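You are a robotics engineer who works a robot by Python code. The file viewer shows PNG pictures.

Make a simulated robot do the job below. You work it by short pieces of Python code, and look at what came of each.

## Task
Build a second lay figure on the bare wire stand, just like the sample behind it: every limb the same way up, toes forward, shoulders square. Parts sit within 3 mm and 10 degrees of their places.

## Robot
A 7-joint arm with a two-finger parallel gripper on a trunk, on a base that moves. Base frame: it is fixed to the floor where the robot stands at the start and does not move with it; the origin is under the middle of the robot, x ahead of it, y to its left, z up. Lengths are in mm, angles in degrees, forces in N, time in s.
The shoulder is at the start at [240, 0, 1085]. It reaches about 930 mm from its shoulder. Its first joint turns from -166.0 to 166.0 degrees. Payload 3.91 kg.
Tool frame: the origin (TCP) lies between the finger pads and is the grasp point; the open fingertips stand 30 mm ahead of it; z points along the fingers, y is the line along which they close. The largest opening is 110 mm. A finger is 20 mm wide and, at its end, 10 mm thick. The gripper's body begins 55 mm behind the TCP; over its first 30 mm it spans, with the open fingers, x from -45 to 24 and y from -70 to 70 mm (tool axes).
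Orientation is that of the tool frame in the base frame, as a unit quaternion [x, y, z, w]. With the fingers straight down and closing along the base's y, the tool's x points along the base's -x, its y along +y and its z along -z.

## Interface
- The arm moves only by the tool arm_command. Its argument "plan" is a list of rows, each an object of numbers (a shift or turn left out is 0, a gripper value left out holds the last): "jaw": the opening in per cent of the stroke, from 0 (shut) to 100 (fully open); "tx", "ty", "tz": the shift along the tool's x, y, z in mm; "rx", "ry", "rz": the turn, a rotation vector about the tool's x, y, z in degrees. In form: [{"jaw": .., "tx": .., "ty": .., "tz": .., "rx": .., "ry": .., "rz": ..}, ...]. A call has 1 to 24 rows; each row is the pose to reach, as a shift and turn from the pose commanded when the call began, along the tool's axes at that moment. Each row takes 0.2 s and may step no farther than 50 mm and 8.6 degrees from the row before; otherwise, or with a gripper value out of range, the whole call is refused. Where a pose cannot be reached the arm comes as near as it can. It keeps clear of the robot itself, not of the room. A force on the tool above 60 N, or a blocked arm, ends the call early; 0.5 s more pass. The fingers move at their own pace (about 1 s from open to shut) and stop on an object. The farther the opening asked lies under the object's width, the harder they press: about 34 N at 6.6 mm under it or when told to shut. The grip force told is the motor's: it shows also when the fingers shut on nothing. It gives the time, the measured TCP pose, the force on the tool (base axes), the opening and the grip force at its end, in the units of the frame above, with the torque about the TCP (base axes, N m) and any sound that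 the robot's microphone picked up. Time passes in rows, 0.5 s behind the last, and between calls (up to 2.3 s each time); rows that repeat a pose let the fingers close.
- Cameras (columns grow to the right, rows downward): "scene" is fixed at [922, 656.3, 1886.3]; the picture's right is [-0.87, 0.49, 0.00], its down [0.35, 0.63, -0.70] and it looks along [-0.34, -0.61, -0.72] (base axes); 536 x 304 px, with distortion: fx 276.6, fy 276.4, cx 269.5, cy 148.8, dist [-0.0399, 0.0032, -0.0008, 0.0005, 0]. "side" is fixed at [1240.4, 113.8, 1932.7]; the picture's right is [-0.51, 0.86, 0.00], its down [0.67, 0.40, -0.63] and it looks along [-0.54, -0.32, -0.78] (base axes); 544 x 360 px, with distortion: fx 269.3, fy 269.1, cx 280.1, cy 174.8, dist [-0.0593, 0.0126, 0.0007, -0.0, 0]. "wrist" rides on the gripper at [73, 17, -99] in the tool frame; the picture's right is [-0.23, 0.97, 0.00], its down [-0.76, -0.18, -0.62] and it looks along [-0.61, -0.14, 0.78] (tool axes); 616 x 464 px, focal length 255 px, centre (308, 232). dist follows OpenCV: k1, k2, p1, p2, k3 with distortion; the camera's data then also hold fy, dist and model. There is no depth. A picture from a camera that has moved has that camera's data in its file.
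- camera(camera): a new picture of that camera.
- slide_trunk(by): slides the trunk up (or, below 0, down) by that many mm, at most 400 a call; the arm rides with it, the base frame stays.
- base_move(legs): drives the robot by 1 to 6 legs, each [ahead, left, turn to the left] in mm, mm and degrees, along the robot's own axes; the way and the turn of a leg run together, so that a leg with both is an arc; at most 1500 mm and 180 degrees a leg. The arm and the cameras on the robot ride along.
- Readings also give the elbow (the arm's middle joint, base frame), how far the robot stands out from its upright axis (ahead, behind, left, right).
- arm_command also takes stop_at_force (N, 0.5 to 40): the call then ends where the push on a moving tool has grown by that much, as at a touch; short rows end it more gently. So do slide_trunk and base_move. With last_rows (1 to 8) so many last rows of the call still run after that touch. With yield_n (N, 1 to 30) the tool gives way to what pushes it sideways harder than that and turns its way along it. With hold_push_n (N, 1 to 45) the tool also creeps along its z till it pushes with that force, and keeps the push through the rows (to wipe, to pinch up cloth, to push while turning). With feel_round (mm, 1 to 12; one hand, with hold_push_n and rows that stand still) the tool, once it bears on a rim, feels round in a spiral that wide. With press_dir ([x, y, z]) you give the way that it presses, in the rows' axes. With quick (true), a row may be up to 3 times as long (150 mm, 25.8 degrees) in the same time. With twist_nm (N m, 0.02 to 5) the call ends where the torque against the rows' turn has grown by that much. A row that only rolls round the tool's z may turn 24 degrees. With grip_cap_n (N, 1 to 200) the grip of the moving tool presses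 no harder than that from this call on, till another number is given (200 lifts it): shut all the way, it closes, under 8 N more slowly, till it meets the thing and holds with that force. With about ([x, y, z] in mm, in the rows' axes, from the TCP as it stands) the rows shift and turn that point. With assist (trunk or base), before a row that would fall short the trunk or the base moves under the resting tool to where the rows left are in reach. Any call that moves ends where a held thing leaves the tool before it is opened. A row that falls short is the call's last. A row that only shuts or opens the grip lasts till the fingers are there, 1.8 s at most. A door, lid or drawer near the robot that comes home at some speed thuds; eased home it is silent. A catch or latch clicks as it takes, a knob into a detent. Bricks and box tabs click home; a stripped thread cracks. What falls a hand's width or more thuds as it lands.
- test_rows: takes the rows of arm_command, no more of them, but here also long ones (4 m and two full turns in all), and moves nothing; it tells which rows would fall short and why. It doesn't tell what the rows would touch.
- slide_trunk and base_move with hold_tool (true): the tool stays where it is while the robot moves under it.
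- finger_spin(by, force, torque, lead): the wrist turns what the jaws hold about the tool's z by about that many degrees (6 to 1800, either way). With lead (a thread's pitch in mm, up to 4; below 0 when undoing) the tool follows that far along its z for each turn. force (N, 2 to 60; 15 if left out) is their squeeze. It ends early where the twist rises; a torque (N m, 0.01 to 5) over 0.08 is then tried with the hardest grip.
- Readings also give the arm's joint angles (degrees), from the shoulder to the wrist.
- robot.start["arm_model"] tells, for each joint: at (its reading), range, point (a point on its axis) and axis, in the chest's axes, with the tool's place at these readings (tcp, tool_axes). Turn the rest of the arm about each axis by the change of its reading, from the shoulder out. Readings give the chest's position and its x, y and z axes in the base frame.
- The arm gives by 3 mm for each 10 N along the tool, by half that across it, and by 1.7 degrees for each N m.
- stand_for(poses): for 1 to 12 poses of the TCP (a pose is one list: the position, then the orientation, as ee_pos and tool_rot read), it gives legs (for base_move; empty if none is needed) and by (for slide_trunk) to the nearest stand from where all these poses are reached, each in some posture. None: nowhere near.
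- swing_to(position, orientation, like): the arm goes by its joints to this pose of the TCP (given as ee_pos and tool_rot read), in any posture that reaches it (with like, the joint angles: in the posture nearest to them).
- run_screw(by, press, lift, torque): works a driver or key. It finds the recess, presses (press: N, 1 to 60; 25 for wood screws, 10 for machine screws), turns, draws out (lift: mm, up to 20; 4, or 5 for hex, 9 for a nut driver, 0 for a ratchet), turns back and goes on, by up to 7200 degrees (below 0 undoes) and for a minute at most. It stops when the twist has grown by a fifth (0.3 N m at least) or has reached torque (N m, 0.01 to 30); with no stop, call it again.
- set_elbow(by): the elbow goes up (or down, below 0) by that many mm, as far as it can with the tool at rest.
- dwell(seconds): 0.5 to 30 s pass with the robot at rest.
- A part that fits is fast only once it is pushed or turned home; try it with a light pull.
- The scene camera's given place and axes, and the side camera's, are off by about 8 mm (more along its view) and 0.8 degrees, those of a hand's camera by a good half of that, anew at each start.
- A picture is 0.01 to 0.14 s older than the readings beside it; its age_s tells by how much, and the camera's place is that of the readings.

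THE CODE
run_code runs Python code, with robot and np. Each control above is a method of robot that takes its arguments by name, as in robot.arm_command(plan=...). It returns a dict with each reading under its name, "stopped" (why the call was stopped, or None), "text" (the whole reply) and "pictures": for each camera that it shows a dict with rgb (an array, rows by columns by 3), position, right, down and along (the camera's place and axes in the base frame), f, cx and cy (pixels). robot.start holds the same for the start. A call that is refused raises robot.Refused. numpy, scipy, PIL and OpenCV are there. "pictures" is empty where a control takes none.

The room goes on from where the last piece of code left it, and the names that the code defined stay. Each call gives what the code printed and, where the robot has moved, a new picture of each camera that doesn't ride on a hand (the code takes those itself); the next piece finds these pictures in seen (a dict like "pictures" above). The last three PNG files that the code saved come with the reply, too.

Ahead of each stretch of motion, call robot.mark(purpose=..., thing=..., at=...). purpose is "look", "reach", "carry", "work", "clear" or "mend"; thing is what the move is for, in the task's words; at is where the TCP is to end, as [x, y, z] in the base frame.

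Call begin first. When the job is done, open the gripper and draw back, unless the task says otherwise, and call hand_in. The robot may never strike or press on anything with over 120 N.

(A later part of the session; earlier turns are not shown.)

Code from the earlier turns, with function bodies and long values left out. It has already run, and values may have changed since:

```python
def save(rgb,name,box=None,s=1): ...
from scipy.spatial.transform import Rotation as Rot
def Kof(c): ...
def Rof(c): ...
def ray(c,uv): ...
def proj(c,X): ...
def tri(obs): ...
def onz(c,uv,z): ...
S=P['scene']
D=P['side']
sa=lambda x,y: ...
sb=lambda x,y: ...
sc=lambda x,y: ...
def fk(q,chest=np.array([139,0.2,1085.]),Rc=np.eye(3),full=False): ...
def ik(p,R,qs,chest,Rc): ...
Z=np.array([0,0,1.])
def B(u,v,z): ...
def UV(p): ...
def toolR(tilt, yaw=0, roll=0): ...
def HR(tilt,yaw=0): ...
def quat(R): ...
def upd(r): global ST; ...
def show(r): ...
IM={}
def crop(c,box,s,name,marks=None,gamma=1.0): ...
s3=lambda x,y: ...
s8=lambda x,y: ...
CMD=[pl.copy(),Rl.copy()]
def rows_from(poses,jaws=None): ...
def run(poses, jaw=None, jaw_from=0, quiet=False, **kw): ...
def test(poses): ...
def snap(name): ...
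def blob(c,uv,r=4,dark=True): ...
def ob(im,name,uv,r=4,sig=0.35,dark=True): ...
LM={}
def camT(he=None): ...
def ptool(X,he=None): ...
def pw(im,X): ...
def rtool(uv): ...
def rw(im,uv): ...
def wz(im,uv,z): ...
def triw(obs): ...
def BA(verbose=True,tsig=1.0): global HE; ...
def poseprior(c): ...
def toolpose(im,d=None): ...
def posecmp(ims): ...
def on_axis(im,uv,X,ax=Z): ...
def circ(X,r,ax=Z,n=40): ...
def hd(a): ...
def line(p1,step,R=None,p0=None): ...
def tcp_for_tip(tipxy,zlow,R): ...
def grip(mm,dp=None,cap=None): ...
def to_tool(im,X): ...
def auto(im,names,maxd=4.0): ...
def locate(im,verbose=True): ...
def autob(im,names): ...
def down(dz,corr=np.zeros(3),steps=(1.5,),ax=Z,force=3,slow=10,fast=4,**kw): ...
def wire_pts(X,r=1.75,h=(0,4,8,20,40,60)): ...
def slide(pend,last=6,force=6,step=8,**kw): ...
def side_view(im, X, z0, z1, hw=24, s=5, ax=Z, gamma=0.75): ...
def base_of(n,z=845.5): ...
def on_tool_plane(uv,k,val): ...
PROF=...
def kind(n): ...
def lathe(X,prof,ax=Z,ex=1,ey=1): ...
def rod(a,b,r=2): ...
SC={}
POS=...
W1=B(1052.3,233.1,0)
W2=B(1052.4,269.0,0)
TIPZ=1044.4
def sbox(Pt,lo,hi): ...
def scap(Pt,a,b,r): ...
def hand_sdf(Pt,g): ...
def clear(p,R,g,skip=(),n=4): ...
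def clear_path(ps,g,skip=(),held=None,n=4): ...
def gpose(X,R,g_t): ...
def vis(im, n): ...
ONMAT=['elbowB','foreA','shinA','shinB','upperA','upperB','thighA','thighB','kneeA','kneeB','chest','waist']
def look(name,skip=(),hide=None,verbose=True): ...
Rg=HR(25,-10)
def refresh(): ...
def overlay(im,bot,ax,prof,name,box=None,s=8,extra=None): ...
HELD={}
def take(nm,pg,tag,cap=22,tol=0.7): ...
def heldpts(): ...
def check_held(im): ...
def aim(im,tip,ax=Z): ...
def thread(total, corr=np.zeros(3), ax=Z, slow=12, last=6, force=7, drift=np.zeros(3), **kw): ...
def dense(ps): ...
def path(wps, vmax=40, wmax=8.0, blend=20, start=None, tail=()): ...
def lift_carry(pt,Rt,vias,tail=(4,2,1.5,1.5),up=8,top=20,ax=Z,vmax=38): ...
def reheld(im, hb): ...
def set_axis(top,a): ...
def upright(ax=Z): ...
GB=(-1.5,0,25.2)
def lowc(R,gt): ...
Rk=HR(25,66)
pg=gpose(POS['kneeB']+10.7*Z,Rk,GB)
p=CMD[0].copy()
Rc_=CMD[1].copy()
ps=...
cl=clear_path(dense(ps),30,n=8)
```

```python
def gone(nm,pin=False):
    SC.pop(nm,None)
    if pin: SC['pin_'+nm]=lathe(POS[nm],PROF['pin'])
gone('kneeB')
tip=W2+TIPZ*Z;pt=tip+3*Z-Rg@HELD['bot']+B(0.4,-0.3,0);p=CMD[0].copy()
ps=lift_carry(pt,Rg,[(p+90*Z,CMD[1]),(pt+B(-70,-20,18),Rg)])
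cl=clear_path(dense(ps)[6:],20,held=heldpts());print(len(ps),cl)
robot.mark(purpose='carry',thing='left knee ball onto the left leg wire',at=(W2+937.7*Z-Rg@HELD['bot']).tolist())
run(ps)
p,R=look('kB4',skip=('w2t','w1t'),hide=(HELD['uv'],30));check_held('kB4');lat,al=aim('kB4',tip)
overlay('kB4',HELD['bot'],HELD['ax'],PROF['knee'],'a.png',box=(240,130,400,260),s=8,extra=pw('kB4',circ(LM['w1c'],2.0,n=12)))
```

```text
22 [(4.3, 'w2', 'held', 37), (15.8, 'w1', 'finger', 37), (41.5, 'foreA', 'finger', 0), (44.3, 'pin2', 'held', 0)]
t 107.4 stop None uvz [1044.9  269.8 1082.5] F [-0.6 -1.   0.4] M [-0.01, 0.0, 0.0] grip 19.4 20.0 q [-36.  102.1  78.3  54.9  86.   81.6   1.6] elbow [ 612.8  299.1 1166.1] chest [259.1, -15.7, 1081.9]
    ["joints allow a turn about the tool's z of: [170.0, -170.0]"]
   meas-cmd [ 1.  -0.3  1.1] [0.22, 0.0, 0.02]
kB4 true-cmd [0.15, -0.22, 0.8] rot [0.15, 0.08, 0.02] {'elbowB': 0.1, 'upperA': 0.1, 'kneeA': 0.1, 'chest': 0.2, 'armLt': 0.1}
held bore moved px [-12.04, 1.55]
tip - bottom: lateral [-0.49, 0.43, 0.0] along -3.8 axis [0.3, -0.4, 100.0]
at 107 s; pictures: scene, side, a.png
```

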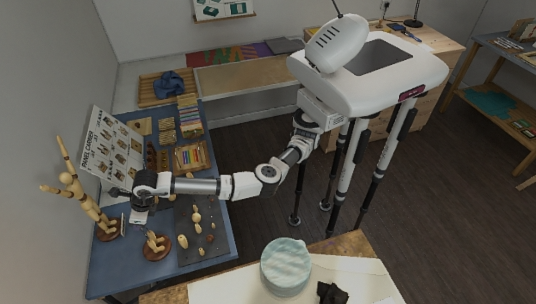

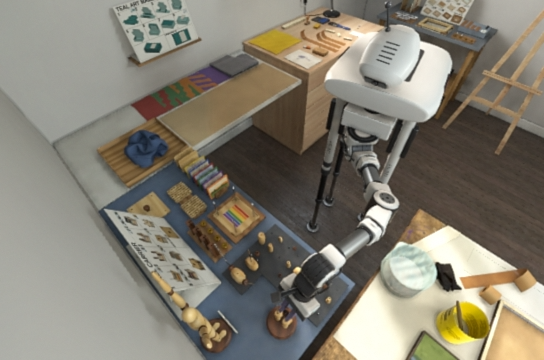

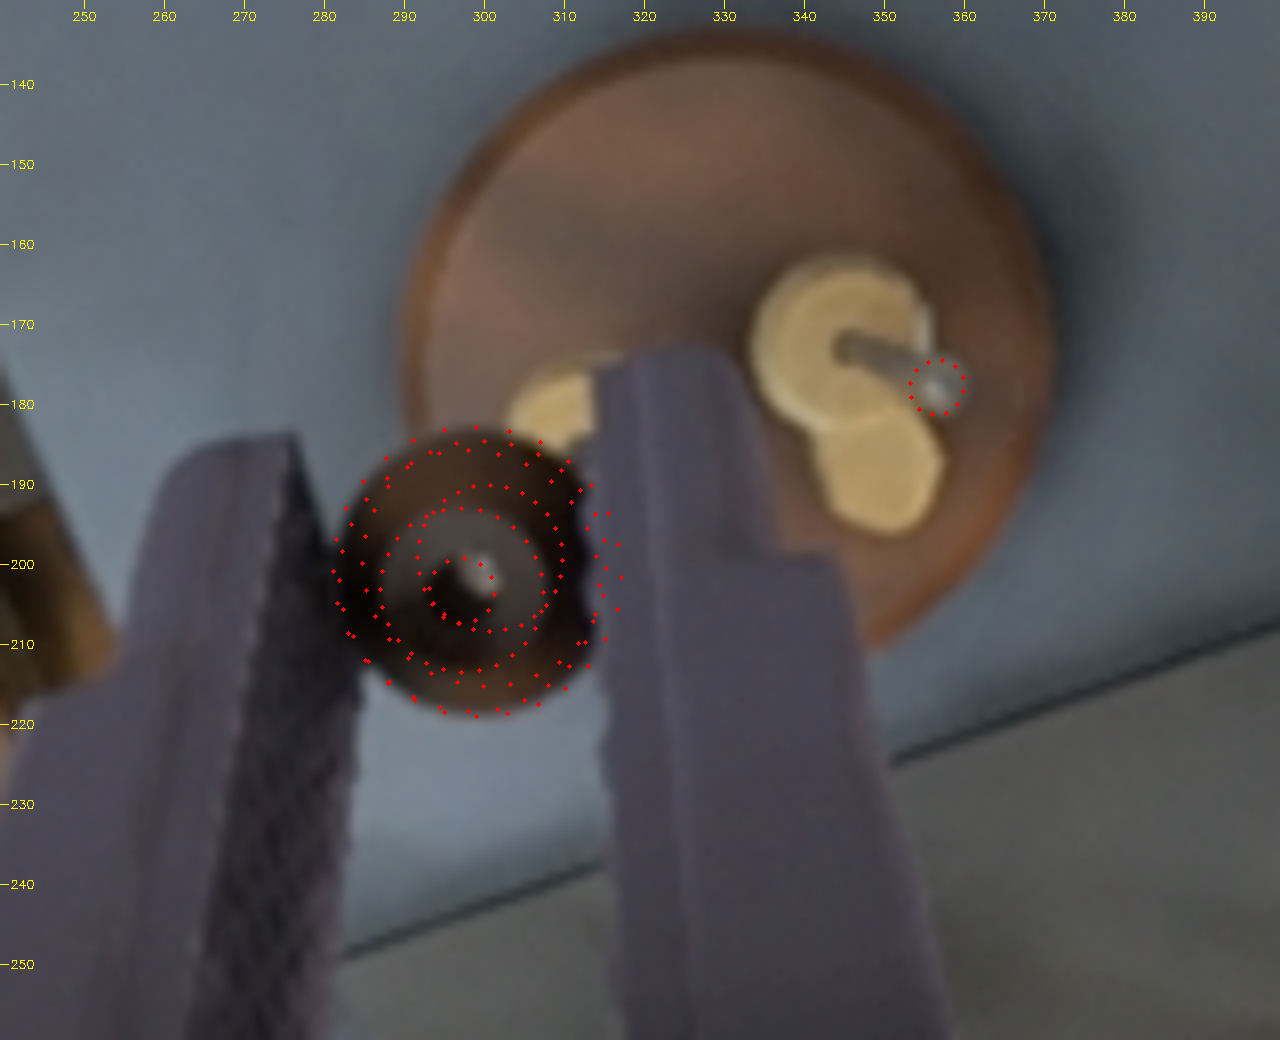

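```python
zb=(CMD[0]+CMD[1]@HELD['bot'])[2]
r=thread(zb-936.8,corr=B(-0.4,0.3,0),drift=B(0.4,-0.4,0))
c=snap('kB5');crop(c,(150,60,450,300),5,'a.png',gamma=0.7)
SC['kneeL']=lathe(W2+937.7*Z,PROF['knee'])
GTH=(1,0,19)
for yaw in(-10,0,20,40,60,-30):
    R=HR(25,yaw);print('thighA',yaw,clear(gpose(POS['thighA']+50*Z,R,GTH),R,40,('thighA',)))
for yaw in(-20,-10,0,10):
    R=HR(25,yaw);print('placeL',yaw,clear(gpose(W2+(955.2+50)*Z,R,GTH),R,34))
```

```text
t 113.8 stop None uvz [1045.1  270.9  972.9] F [ 0.7 -0.9  0.6] M [-0.03, -0.01, -0.01] grip 19.4 19.0 q [-39.7  93.7  83.1  63.4  90.6  72.9  -1.7] elbow [ 602.5  320.8 1108.9] chest [259.1, -15.7, 1081.9]
    ["joints allow a turn about the tool's z of: [170.0, -170.0]"]
   meas-cmd [1.2 0.9 2.1] [0.13, 0.02, -0.11]
bottom at [1052.8  268.6  936.8]
thighA -10 [(7.9, 'upperA', 'finger'), (28.5, 'rods', 'body'), (35.4, 'mat', 'finger'), (38.7, 'kneeA', 'finger')]
thighA 0 [(9.2, 'upperA', 'finger'), (19.4, 'rods', 'body'), (35.4, 'mat', 'finger'), (42.1, 'kneeA', 'finger')]
thighA 20 [(8.6, 'upperA', 'finger'), (14.2, 'rods', 'body'), (35.4, 'mat', 'finger'), (44.1, 'handA', 'finger')]
thighA 40 [(3.0, 'rods', 'body'), (12.4, 'upperA', 'finger'), (35.4, 'mat', 'finger'), (42.9, 'handA', 'finger')]
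thighA 60 [(-6.1, 'rods', 'body'), (22.0, 'upperA', 'finger'), (35.4, 'mat', 'finger'), (37.3, 'kneeA', 'finger')]
thighA -30 [(6.5, 'upperA', 'finger'), (32.7, 'kneeA', 'finger'), (35.4, 'mat', 'finger'), (46.5, 'rods', 'body')]
placeL -20 [(4.4, 'w1', 'finger'), (15.1, 'w2', 'finger'), (37.5, 'kneeL', 'finger'), (53.5, 'shinL', 'finger')]
placeL -10 [(2.6, 'w1', 'finger'), (15.0, 'w2', 'finger'), (37.5, 'kneeL', 'finger'), (53.1, 'shinR', 'finger')]
placeL 0 [(2.9, 'w1', 'finger'), (15.0, 'w2', 'finger'), (37.5, 'kneeL', 'finger'), (52.9, 'shinR', 'finger')]
placeL 10 [(2.4, 'w1', 'finger'), (15.0, 'w2', 'finger'), (37.5, 'kneeL', 'finger'), (52.9, 'shinR', 'finger')]
at 114 s; pictures: scene, side, a.png
```

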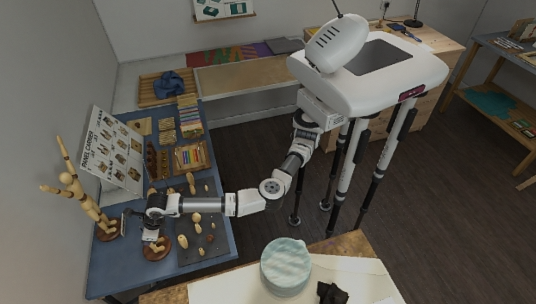

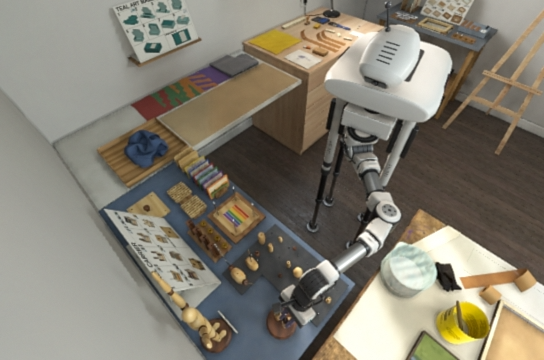

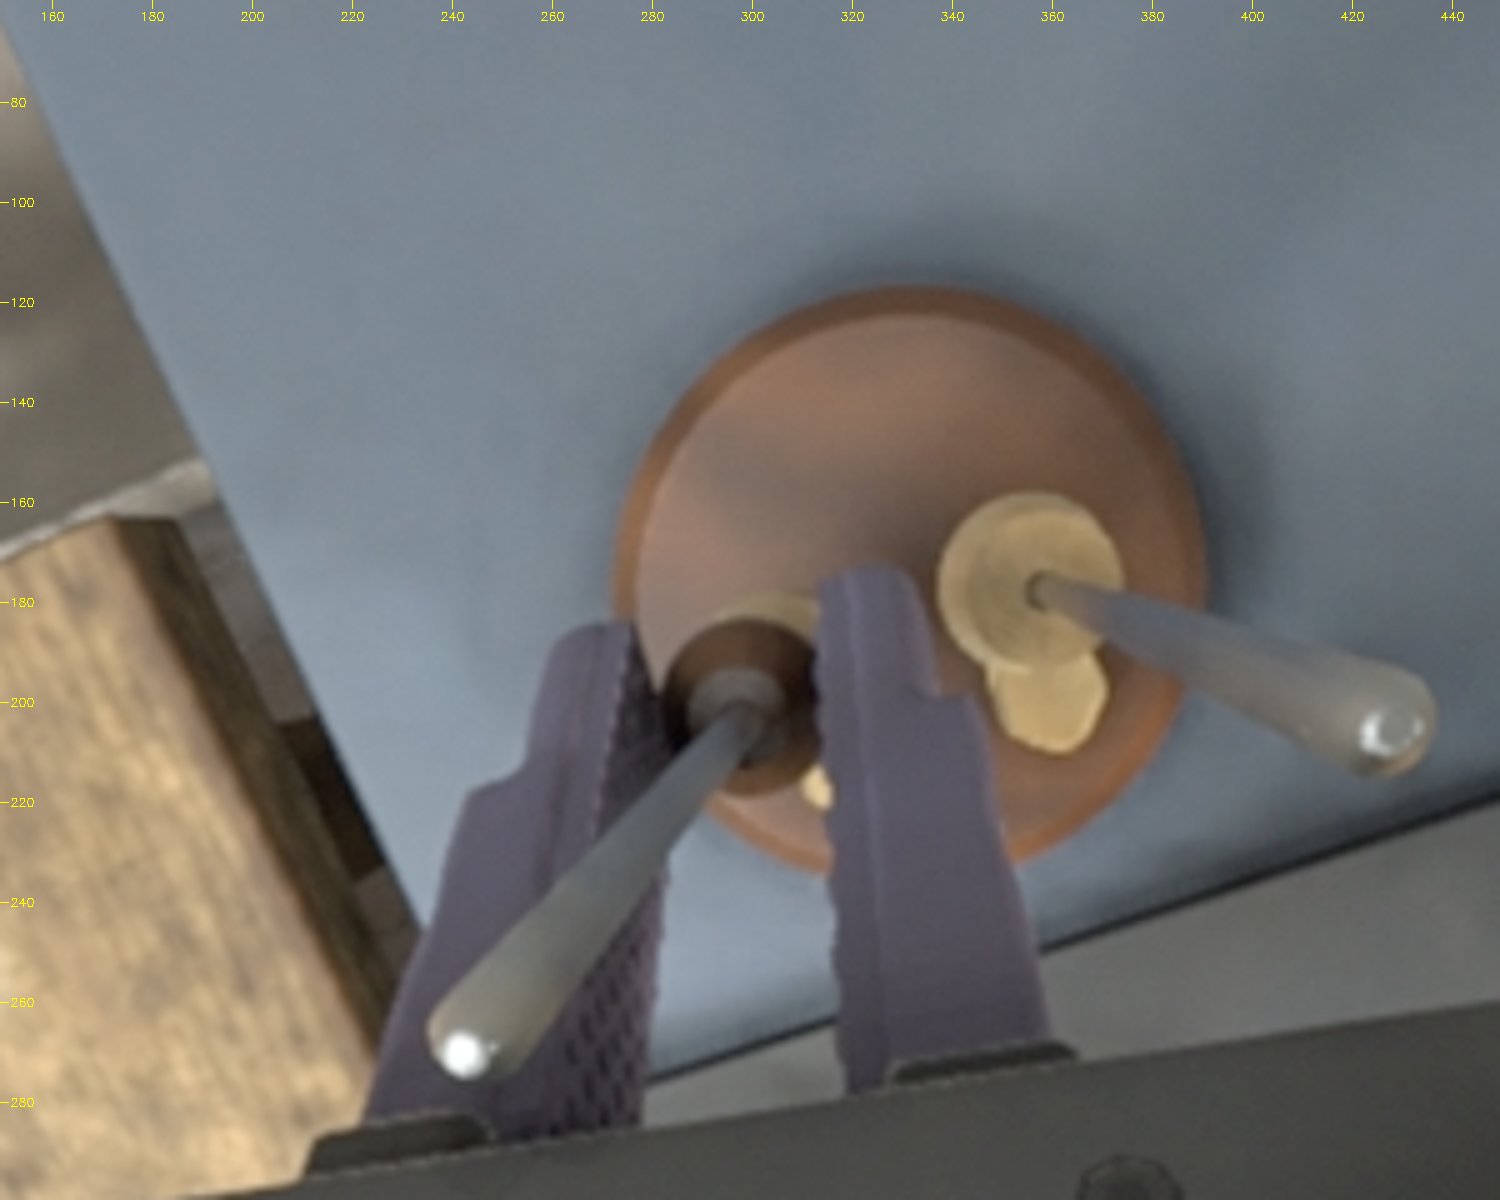

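```python
rods=[]
for a_,b_ in(((878,208),(568,38)),((895,293),(662,120)),((770,235),(470,115)),((783,315),(567,200))):
    X,e=tri([(S,sa(*a_)),(D,sb(*b_))]);print(UV(X),e);rods.append(rod(np.r_[X[:2],850],X+8*Z,6))
SC['rods']=np.vstack(rods)
Rt_=HR(25,-20);pg=gpose(POS['thighA']+50*Z,Rt_,GTH);p=CMD[0].copy();Rc_=CMD[1].copy()
ps=path([(p+14*Z-8*hd(-10),Rc_,12),(p+30*Z-55*hd(-10),Rc_,28),(B(895,150,1000),Rt_),(pg+B(0,12,72),Rt_),(pg+48*Z,Rt_),(pg,Rt_,20)],blend=14,tail=(4,2,1))
cl=clear_path(dense(ps)[:6],26,n=4);print(len(ps),cl);cl=clear_path(dense(ps)[6:],40,n=6);print(cl)
assert cl[0][0]>3.5
robot.mark(purpose='clear',thing='left knee ball',at=(p+30*Z-55*hd(-10)).tolist())
grip(26)
robot.mark(purpose='reach',thing='left thigh',at=pg.tolist())
run(ps,jaw=40,jaw_from=5)
take('thighA',pg,'tA',tol=0.6)
```

```text
[ 815.6 -256.9  960.9] [8.8, 8.8]
[ 814.2 -137.2  954. ] [7.5, 7.5]
[ 924.  -263.9  948. ] [9.7, 9.7]
[ 919.5 -140.3  950.9] [6.3, 6.3]
18 [(2.7, 'kneeL', 'finger', 0), (6.8, 'w1', 'finger', 0), (9.1, 'shinL', 'finger', 0), (10.5, 'w2', 'finger', 0)]
[(5.6, 'thighA', 'finger', 39), (5.9, 'upperA', 'finger', 42), (35.2, 'kneeA', 'finger', 42), (35.4, 'mat', 'finger', 42), (39.4, 'w2', 'finger', 0), (41.0, 'kneeL', 'finger', 0)]
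t 115.3 stop None uvz [1044.4  270.7  971.4] F [-0.5  1.5  0.7] M [0.01, 0.04, 0.01] grip 29.1 0.0 q [-39.9  93.6  83.2  63.7  90.7  72.8  -1.9] elbow [ 601.5  322.6 1109.3] chest [259.1, -15.7, 1081.9]
    ['mean force: [0.01, -0.1, 0.33]', "joints allow a turn about the tool's z of: [170.0, -170.0]"]
t 119.2 stop None uvz [873.9 -16.1 913.9] F [-0.2  0.2 -0.1] M [-0.01, 0.01, 0.0] grip 40.5 0.0 q [-39.7  93.5  89.8 116.1 104.8  71.  -47.4] elbow [ 600.5  323.3 1105. ] chest [259.5, -15.5, 1083.7]
    ["joints allow a turn about the tool's z of: [220.0, -150.0]"]
   meas-cmd [ 0.6 -0.8  1.6] [0.04, 0.1, 0.07]
tA2 true-cmd [-0.16, 0.32, 0.97] rot [0.03, 0.12, 0.07] {'elbowB': 0.0, 'thighA': 0.0, 'kneeA': 0.1}
err [ 0.2 -0.3 -1. ] across 0.25
t 120.4 stop None uvz [873.9 -16.  914.1] F [1.3 0.2 0.8] M [-0.02, 0.0, 0.0] grip 27.9 19.2 q [-39.8  93.5  89.8 116.1 104.8  71.  -47.4] elbow [ 600.5  323.3 1105. ] chest [259.4, -15.5, 1083.7]
    ['mean force: [0.03, 0.35, 0.16]', "joints allow a turn about the tool's z of: [220.0, -150.0]"]
tA3 true-cmd [-0.17, 0.38, 1.21] rot [0.04, 0.1, 0.07] {'elbowB': 0.1, 'kneeA': 0.1}
top before [11.92, 0.31, -3.76] after [11.9, -0.3, -3.77] bottom [-20.09, -0.32, 65.17]
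at 120 s; pictures: scene, side, a.png
```

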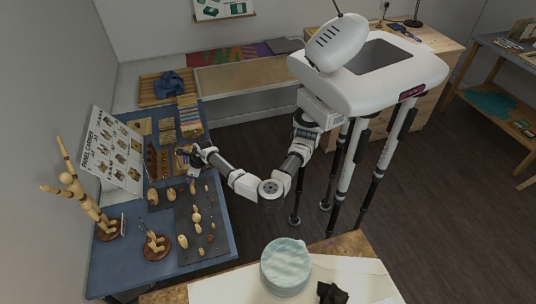

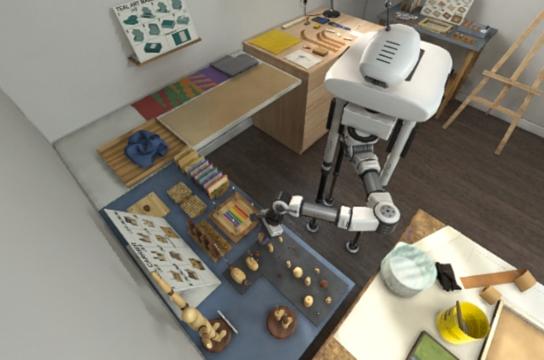

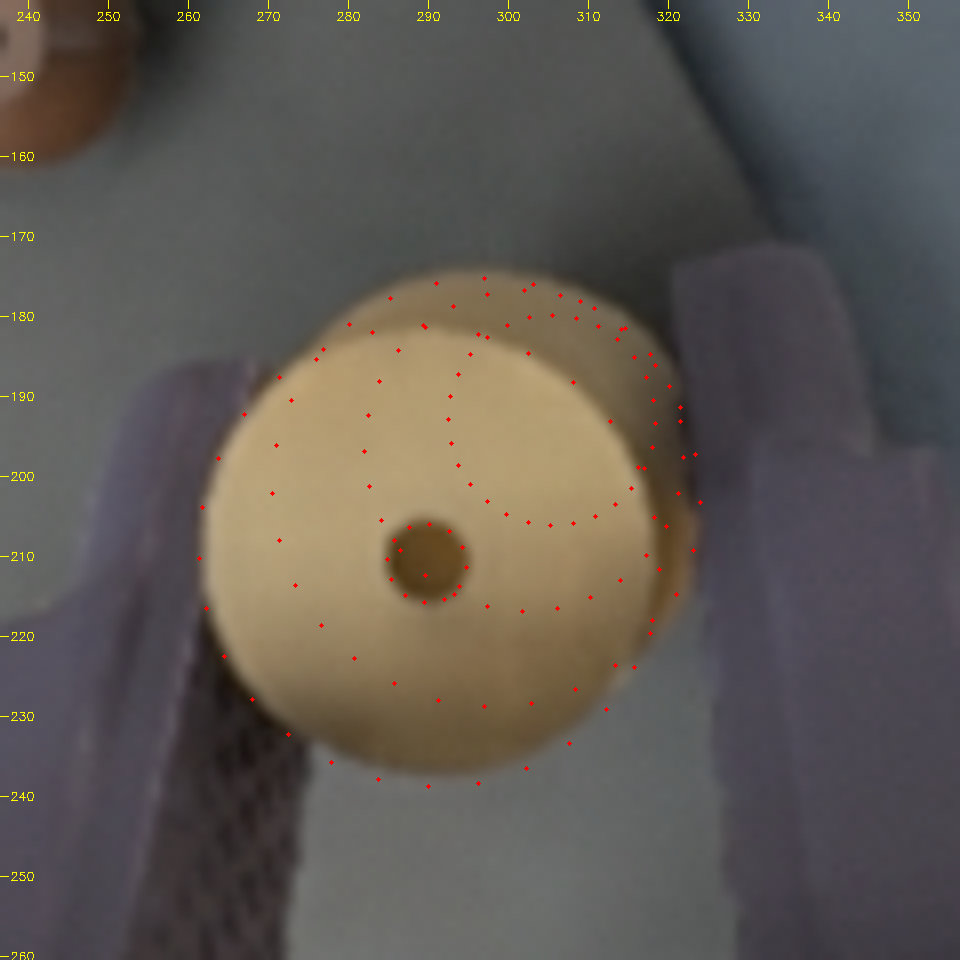

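```python
top,a=reheld('tA3',50);set_axis(top,a);print(HELD['bot'])
gone('thighA',True)
def upr(R,ax=Z): return Rot.from_rotvec(np.cross(R@HELD['ax'],ax)).as_matrix()@R
Rp=upr(Rt_)
tip=W2+TIPZ*Z;pt=tip+3*Z-Rp@HELD['bot']+B(0.3,-0.2,0);p=CMD[0].copy()
ps=lift_carry(pt,Rp,[(p+80*Z,CMD[1]),(B(915,110,1090),Rp),(pt+B(-55,-15,18),Rp)])
cl=clear_path(dense(ps)[6:],28,held=heldpts());print(len(ps),cl);test(ps)
robot.mark(purpose='carry',thing='left thigh onto the left leg wire',at=(W2+955.2*Z-Rp@HELD['bot']).tolist())
run(ps)
p,R=look('tA4',skip=('w2t','w1t'),hide=(HELD['uv'],40));top,a=reheld('tA4',50);lat,al=aim('tA4',tip)
overlay('tA4',HELD['bot'],HELD['ax'],PROF['thigh'],'a.png',box=(240,130,400,260),s=8,extra=pw('tA4',circ(LM['w1c'],2.0,n=12)))
```

```text
held bore moved px [-0.0, -0.0]
top [11.9, -0.3, -3.77] lean deg [-0.04, -0.41, -0.02]
[-20.    0.2  65.2]
20 [(7.8, 'w2', 'held', 49), (24.4, 'w1', 'held', 49), (33.0, 'upperA', 'held', 0), (45.3, 'pin_thighA', 'held', 0)]
every row is in reach
t 124.8 stop None uvz [1043.5  272.1 1115.1] F [ 0.  -0.4 -0.8] M [0.06, 0.02, 0.02] grip 27.9 19.8 q [-33.  103.6  75.   46.6  83.3  86.1  16. ] elbow [ 624.   282.8 1176.4] chest [259.5, -15.4, 1083.7]
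    ["joints allow a turn about the tool's z of: [150.0, -190.0]"]
   meas-cmd [-0.5  0.4  0.1] [0.05, -0.06, 0.06]
dropped ['elbowA']
tA4 true-cmd [0.08, 0.46, 0.23] rot [-0.09, -0.03, 0.03] {'elbowB': 0.2, 'foreA': 0.1, 'upperA': 0.0, 'kneeA': 0.1, 'chest': 0.1, 'armLt': 0.1}
held bore moved px [0.04, -0.25]
top [12.0, -0.25, -3.73] lean deg [0.17, -0.32, 0.08]
tip - bottom: lateral [-0.45, -0.17, 0.0] along -3.2 axis [-0.1, 0.1, 100.0]
at 125 s; pictures: scene, side, a.png
```

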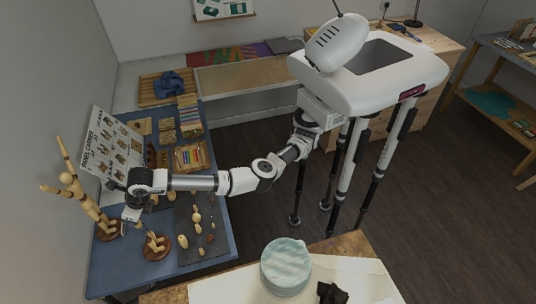

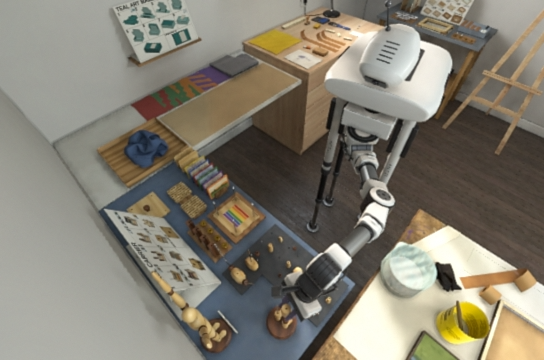

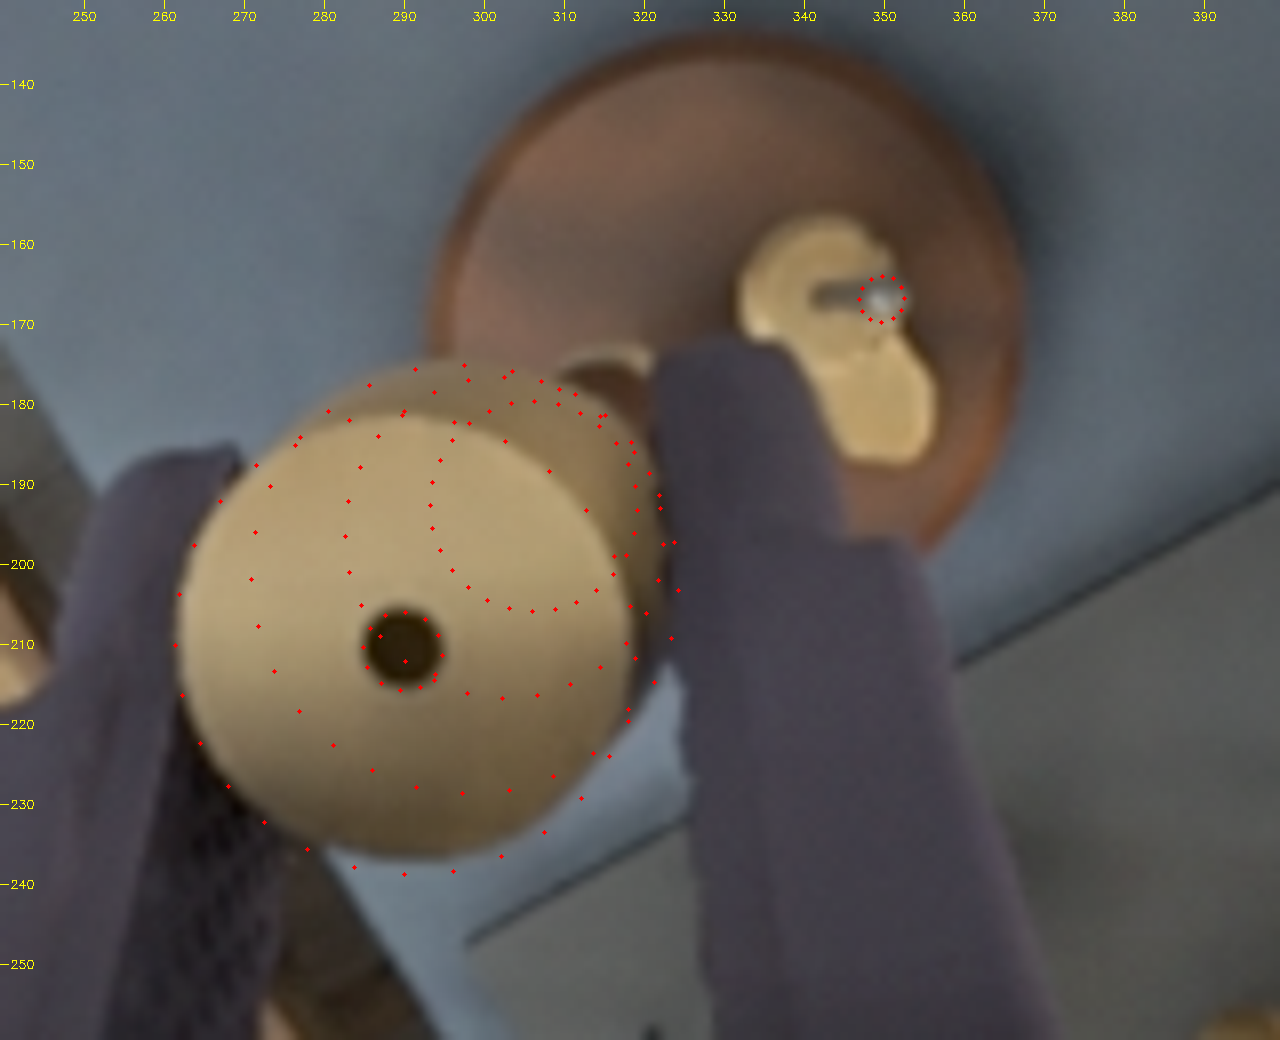

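```python
zb=(CMD[0]+CMD[1]@HELD['bot'])[2]
r=thread(zb-954.0,corr=B(-0.3,-0.1,0),drift=B(0.2,-0.2,0))
c=snap('tA5');crop(c,(150,60,450,300),5,'a.png',gamma=0.7)
SC['thighL']=lathe(W2+955.2*Z,PROF['thigh'])
```

```text
t 130.4 stop None uvz [1043.1  271.5 1023.2] F [-0.2  0.   0.4] M [-0.03, -0.01, -0.01] grip 27.9 20.2 q [-37.9  95.9  78.2  57.5  86.3  78.6  12.2] elbow [ 609.3  312.5 1130.1] chest [259.4, -15.5, 1083.8]
    ["joints allow a turn about the tool's z of: [160.0, -180.0]"]
   meas-cmd [-0.8  0.1  1.6] [-0.18, -0.14, -0.12]
bottom at [1052.6  268.5  954. ]
at 130 s; pictures: scene, side, a.png
```

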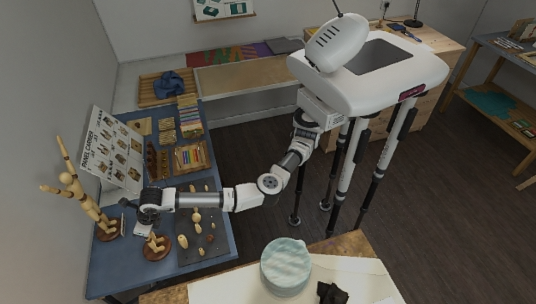

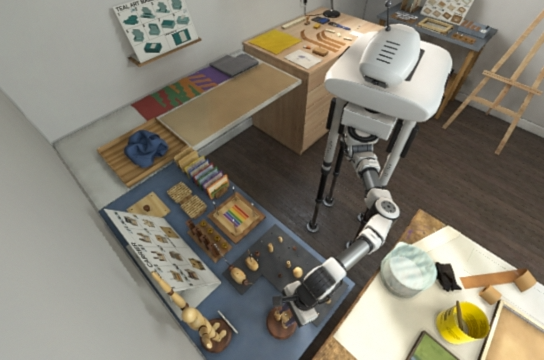

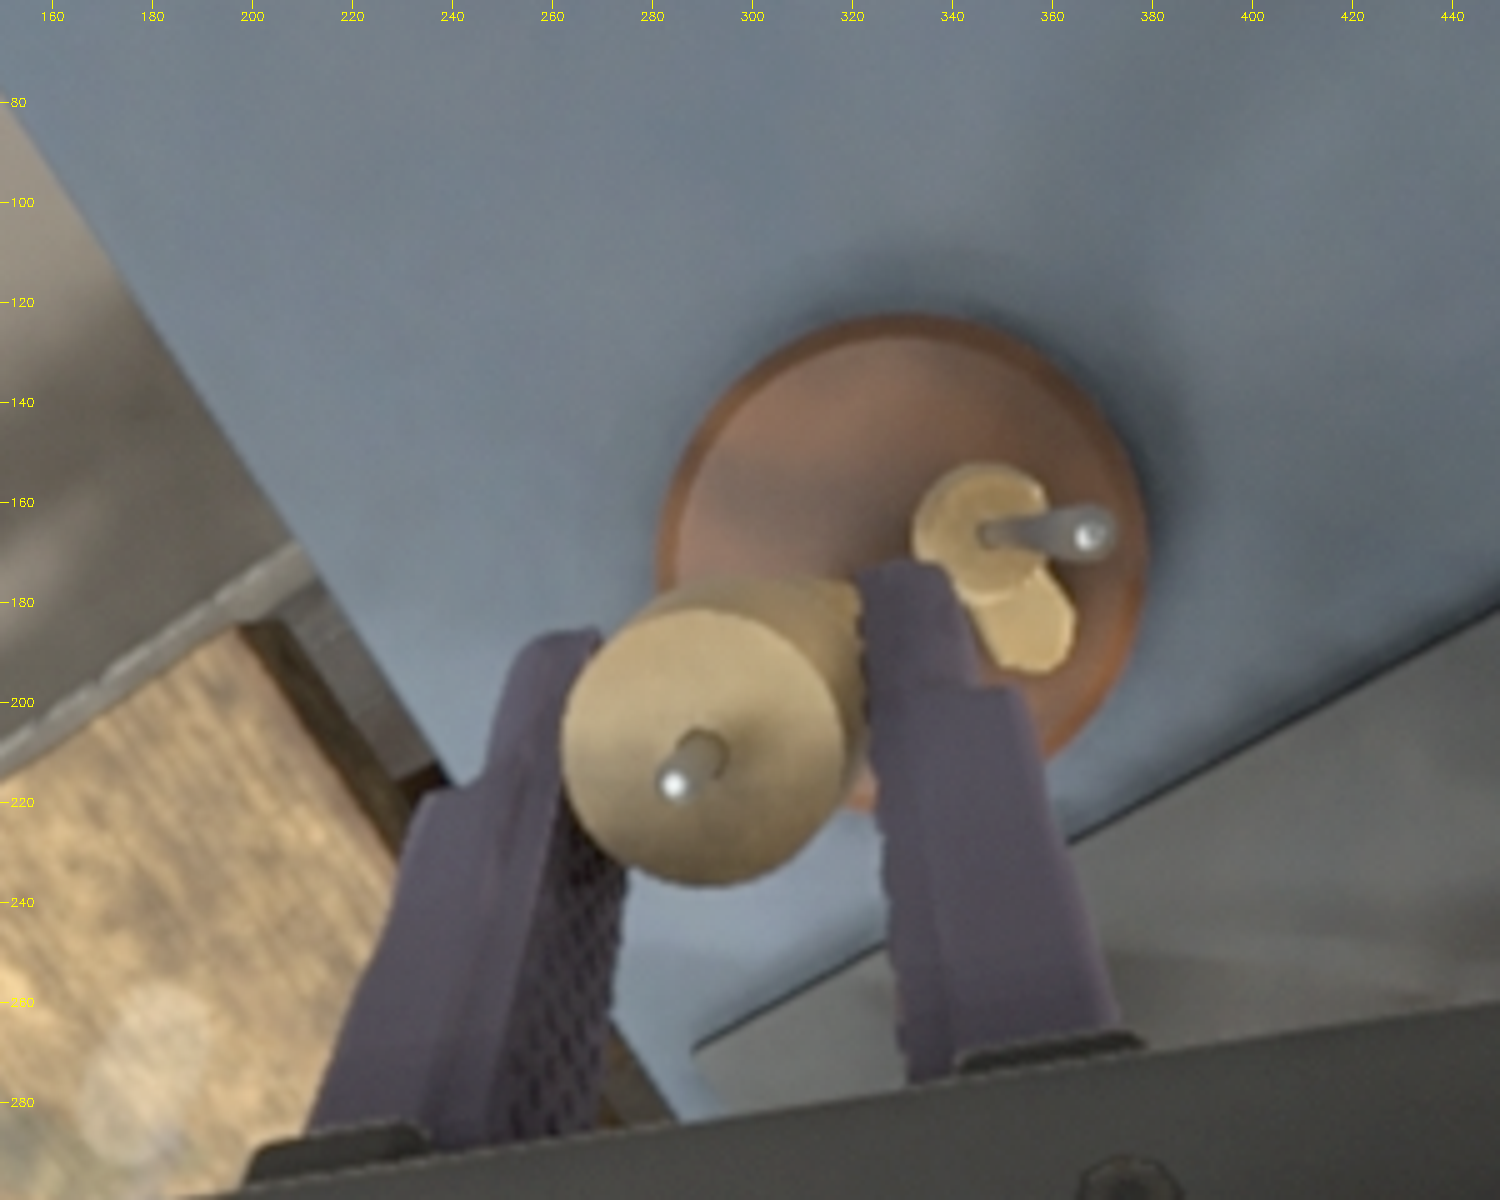

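```python
GB=(-1.0,0,25.0)
Rk=HR(25,0);pg=gpose(POS['kneeA']+10.0*Z,Rk,GB);p=CMD[0].copy();Rc_=CMD[1].copy()
print('low corner z',pg[2]+min((Rk@np.array([x,0,30.]))[2] for x in(-10,10)))
ps=path([(p+6*Z-14*hd(-20),Rc_,11),(p+12*Z-60*hd(-20),Rc_,28),(B(905,130,1000),Rk),(pg+B(-14,6,85),Rk),(pg+B(-6,0,35),Rk,26),(pg,Rk,15)],blend=14,tail=(4,2,1))
cl=clear_path(dense(ps)[:6],35,n=4);print(len(ps),cl);cl=clear_path(dense(ps)[6:],28,n=7);print(cl)
assert cl[0][0]>2
robot.mark(purpose='clear',thing='left thigh',at=(p+12*Z-60*hd(-20)).tolist())
grip(35)
robot.mark(purpose='reach',thing='right knee ball',at=pg.tolist())
run(ps,jaw=28,jaw_from=6)
take('kneeA',pg,'kA',tol=1.5)
```

```text
low corner z 847.1648967091504
19 [(2.5, 'thighL', 'finger', 0), (5.3, 'w1', 'finger', 0), (15.0, 'w2', 'finger', 0), (40.2, 'kneeL', 'finger', 0)]
[(1.8, 'mat', 'finger', 41), (3.7, 'kneeA', 'finger', 39), (5.0, 'pin7', 'finger', 41), (5.0, 'pin8', 'finger', 41), (11.9, 'upperA', 'finger', 41), (13.6, 'pelvis', 'finger', 41), (35.1, 'thighL', 'finger', 0)]
Traceback (most recent call last):
  File "code56", line 7, in <module>
    assert cl[0][0]>2
           ^^^^^^^^^^
AssertionError
at 130 s; pictures: none, as the robot has not moved
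```

```python
pg=pg+0.9*Z
ps=path([(p+6*Z-14*hd(-20),Rc_,11),(p+12*Z-60*hd(-20),Rc_,28),(B(905,130,1000),Rk),(pg+B(-14,6,85),Rk),(pg+B(-6,0,35),Rk,26),(pg,Rk,15)],blend=14,tail=(4,2,1))
robot.mark(purpose='clear',thing='left thigh',at=(p+12*Z-60*hd(-20)).tolist())
grip(35)
robot.mark(purpose='reach',thing='right knee ball',at=pg.tolist())
run(ps,jaw=28,jaw_from=6)
take('kneeA',pg,'kA',tol=1.5)
```

```text
t 131.6 stop None uvz [1042.6  271.3 1022.8] F [-0.8 -0.3 -0.3] M [-0.02, -0.01, 0.0] grip 37.0 0.1 q [-37.9  95.9  78.3  57.6  86.4  78.6  12.2] elbow [ 611.1  314.7 1127.2] chest [259.4, -15.5, 1083.7]
    ['mean force: [0.07, -0.13, 0.21]', "joints allow a turn about the tool's z of: [160.0, -180.0]"]
t 135.7 stop None uvz [923.7   3.7 881. ] F [ 0.2  0.4 -1. ] M [-0.01, 0.01, 0.0] grip 28.1 0.1 q [-34.2  92.3  94.3 106.8 111.5  73.4 -64.4] elbow [ 627.8  298.  1098.6] chest [259.4, -15.5, 1083.3]
    ["joints allow a turn about the tool's z of: [240.0, -150.0]"]
   meas-cmd [0.5 0.1 1.5] [0.03, 0.03, -0.04]
kA2 true-cmd [-0.16, 0.45, 1.49] rot [0.02, 0.02, -0.03] {'elbowB': 0.1, 'kneeA': 0.1}
err [ 0.2 -0.5 -1.5] across 0.45
t 136.9 stop None uvz [923.8   3.7 881. ] F [ 0.3 -0.4 -0.2] M [0.01, 0.04, 0.0] grip 19.6 19.6 q [-34.2  92.3  94.3 106.8 111.5  73.4 -64.4] elbow [ 627.8  298.  1098.6] chest [259.4, -15.5, 1083.3]
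    ['mean force: [-0.07, 0.16, 0.27]', "joints allow a turn about the tool's z of: [240.0, -150.0]"]
kA3 true-cmd [-0.0, 0.52, 1.32] rot [0.01, 0.02, 0.01] {'elbowB': 0.1}
top before [1.6, 0.52, 19.44] after [0.81, -0.61, 19.07] bottom [-6.58, -0.61, 34.93]
at 137 s; pictures: scene, side, a.png
```

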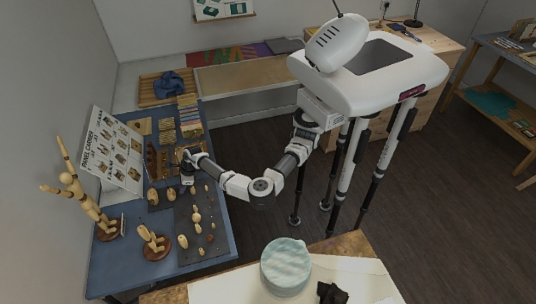

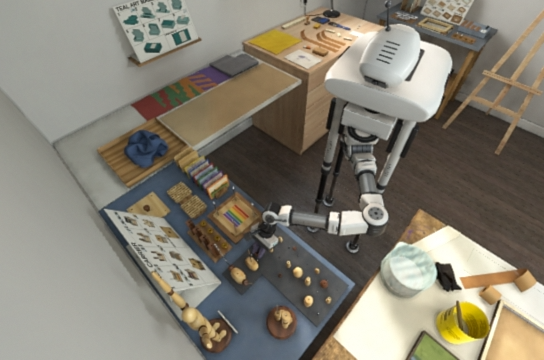

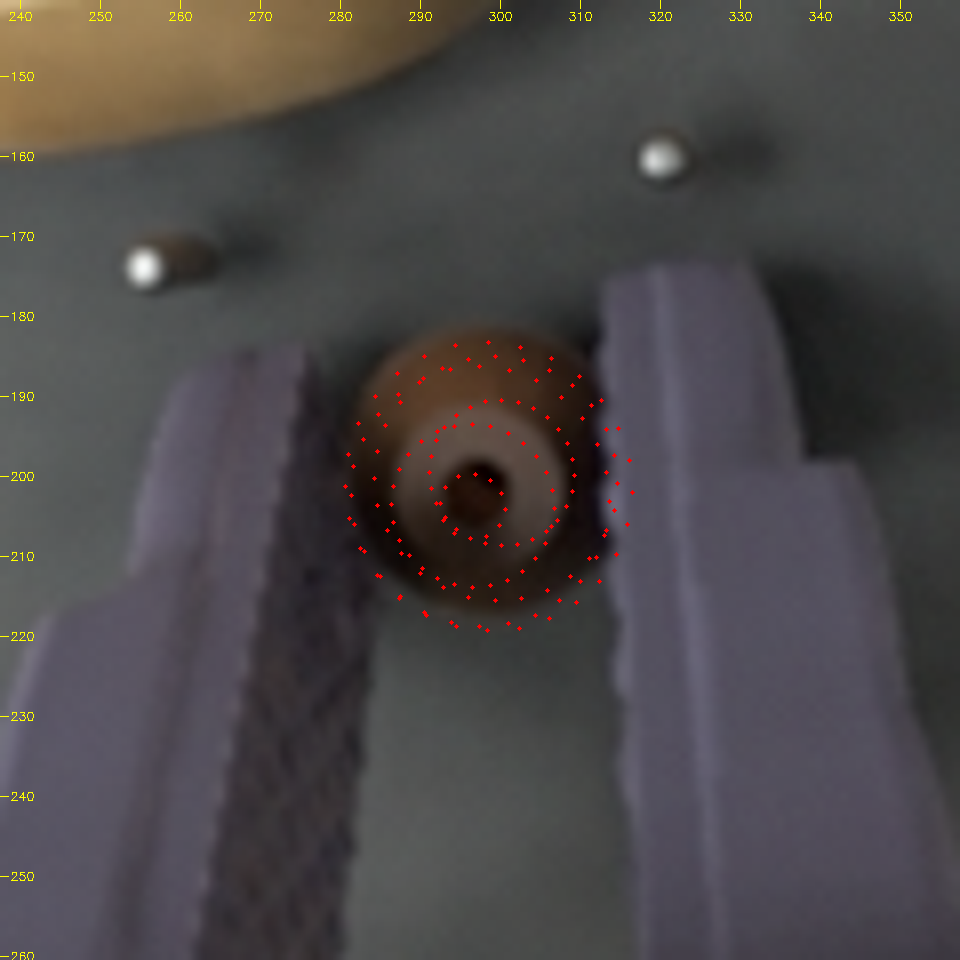

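```python
top=to_tool('kA3',wz('kA3',(297.2,202.3),LM['kneeA'][2]));print(top);set_axis(top,HELD['ax'])
gone('kneeA')
Rp=HR(25,66)
print(clear_path(line(W1+937.7*Z-Rp@HELD['bot'],8,R=Rp,p0=W1+1050*Z-Rp@HELD['bot']),20),clear(W1+937.7*Z-Rp@HELD['bot'],Rp,30))
tip=W1+TIPZ*Z;pt=tip+3*Z-Rp@HELD['bot']+B(0.5,0.5,0);p=CMD[0].copy()
ps=lift_carry(pt,Rp,[(p+B(-12,0,60),CMD[1]),(B(905,60,1040),HR(25,15)),(pt+B(-50,-40,18),Rp)])
cl=clear_path(dense(ps)[6:],20,held=heldpts());print(len(ps),cl);test(ps)
assert cl[1][0]>8
robot.mark(purpose='carry',thing='right knee ball onto the right leg wire',at=(W1+937.7*Z-Rp@HELD['bot']).tolist())
run(ps)
p,R=look('kA4',skip=('w1t',),hide=(HELD['uv'],30));lat,al=aim('kA4',tip)
overlay('kA4',HELD['bot'],HELD['ax'],PROF['knee'],'a.png',box=(220,120,380,250),s=8,extra=pw('kA4',circ(LM['w2c'],2.0,n=12)))
```

```text
[ 1.5 -0.1 19.4]
[(3.7, 'shinR', 'finger', 14), (6.4, 'thighL', 'finger', 6), (7.9, 'w1', 'finger', 1), (10.8, 'kneeL', 'finger', 14)] [(7.2, 'shinR', 'finger'), (9.2, 'w1', 'body'), (10.8, 'kneeL', 'finger'), (12.8, 'thighL', 'finger')]
21 [(4.2, 'w1', 'held', 46), (23.2, 'w2', 'finger', 46), (23.6, 'thighL', 'held', 46), (26.3, 'upperA', 'finger', 0)]
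every row is in reach
t 141.4 stop None uvz [1049.9  225.5 1082.4] F [ 0.  -0.1  0. ] M [0.02, 0.03, 0.01] grip 19.6 19.9 q [-18.9 107.6  91.6  45.8 100.8  96.6 -78. ] elbow [ 663.8  206.8 1192.5] chest [259.4, -16.1, 1083.3]
    ["joints allow a turn about the tool's z of: [250.0, -90.0]"]
   meas-cmd [0.8 0.7 0.6] [-0.17, -0.05, -0.18]
kA4 true-cmd [0.02, -0.0, 0.92] rot [-0.18, 0.01, 0.13] {'elbowB': 0.8, 'upperB': 0.2, 'thighB': 0.1, 'waist': 0.0, 'foreB': 0.3, 'w2t': 0.0}
tip - bottom: lateral [-0.52, -0.4, 0.0] along -3.9 axis [-0.1, 0.3, 100.0]
at 141 s; pictures: scene, side, a.png
```

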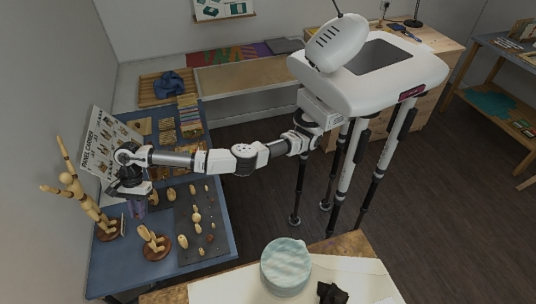

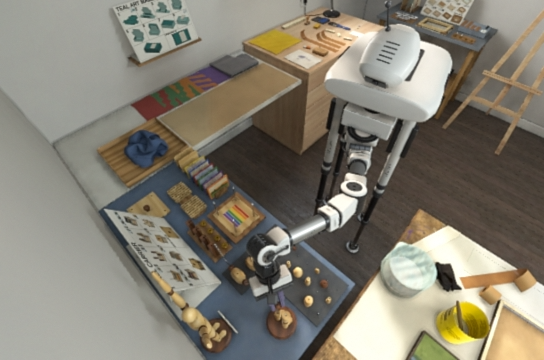

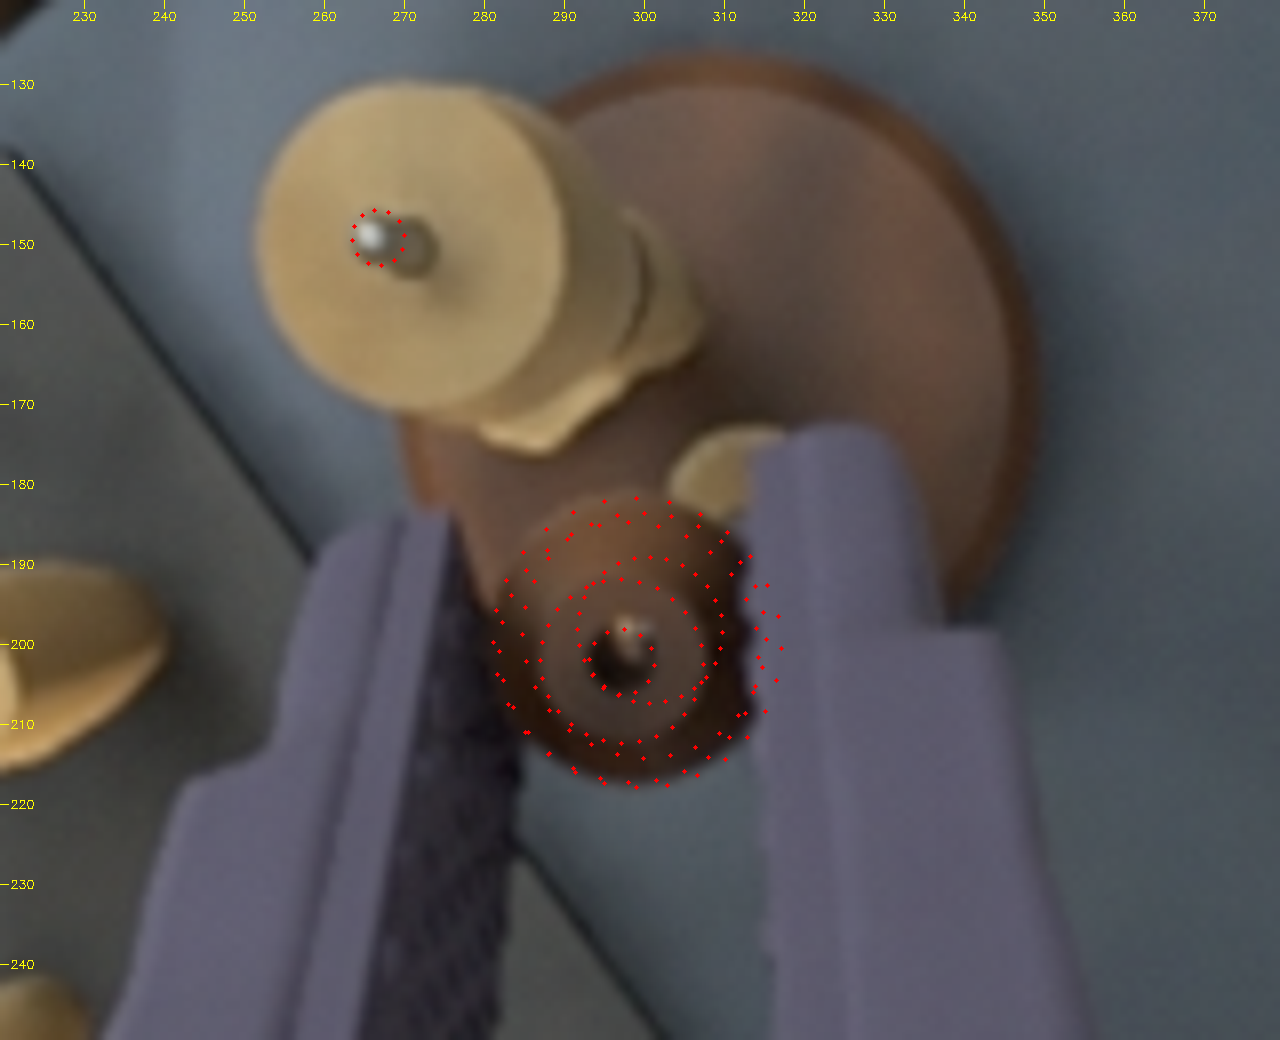

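```python
zb=(CMD[0]+CMD[1]@HELD['bot'])[2]
r=thread(zb-936.6,corr=B(-0.4,-0.3,0),drift=B(0.2,-0.2,0))
c=snap('kA5');crop(c,(150,60,450,300),5,'a.png',gamma=0.7)
SC['kneeR']=lathe(W1+937.7*Z,PROF['knee'])
print('thigh top z',on_axis('kA4',(270.2,150.3),W2))
Rt_=HR(25,66);pg=gpose(POS['thighB']+50*Z,Rt_,GTH);p=CMD[0].copy();Rc_=CMD[1].copy()
ps=path([(p+14*Z-8*hd(66),Rc_,12),(p+30*Z-28*hd(62),Rc_,22),(B(985,200,1010),Rt_),(pg+B(0,-6,62),Rt_),(pg+42*Z,Rt_,25),(pg,Rt_,20)],blend=12,tail=(4,2,1))
print(len(ps),clear_path(dense(ps)[:8],29,n=5));print(clear_path(dense(ps)[8:],40,n=6))
print('place',clear(gpose(W1+1005.2*Z,Rt_,GTH),Rt_,28),clear(gpose(W1+1005.2*Z,Rt_,GTH),Rt_,37))
```

```text
t 147.8 stop None uvz [1048.6  224.1  972.5] F [ 0.1 -0.5  0.1] M [-0.01, -0.02, 0.01] grip 19.6 19.2 q [-23.1  99.9  94.9  55.9 103.8  89.7 -86.1] elbow [ 663.5  238.5 1142.1] chest [259.3, -16.1, 1083.3]
    ["joints allow a turn about the tool's z of: [250.0, -90.0]"]
   meas-cmd [-0.2 -0.2  1.5] [-0.3, 0.11, 0.09]
bottom at [1052.6  233.1  936.6]
thigh top z (array([1085.5,   38.6, 1033.6]), np.float64(0.08581374185459288))
13 [(4.4, 'kneeR', 'finger', 0), (10.3, 'shinR', 'finger', 0), (12.1, 'w1', 'finger', 0), (14.3, 'thighL', 'finger', 0), (14.8, 'kneeL', 'finger', 0)]
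[(5.6, 'thighB', 'finger', 15), (28.3, 'w1', 'finger', 0), (31.0, 'chest', 'body', 0), (35.4, 'mat', 'finger', 18), (36.8, 'kneeR', 'finger', 0), (37.6, 'foreB', 'finger', 18)]
place [(6.0, 'thighL', 'finger'), (12.0, 'w1', 'finger'), (18.2, 'w2', 'finger'), (36.6, 'kneeR', 'finger')] [(6.5, 'thighL', 'finger'), (16.5, 'w1', 'finger'), (18.7, 'w2', 'finger'), (38.0, 'kneeR', 'finger')]
at 148 s; pictures: scene, side, a.png
```

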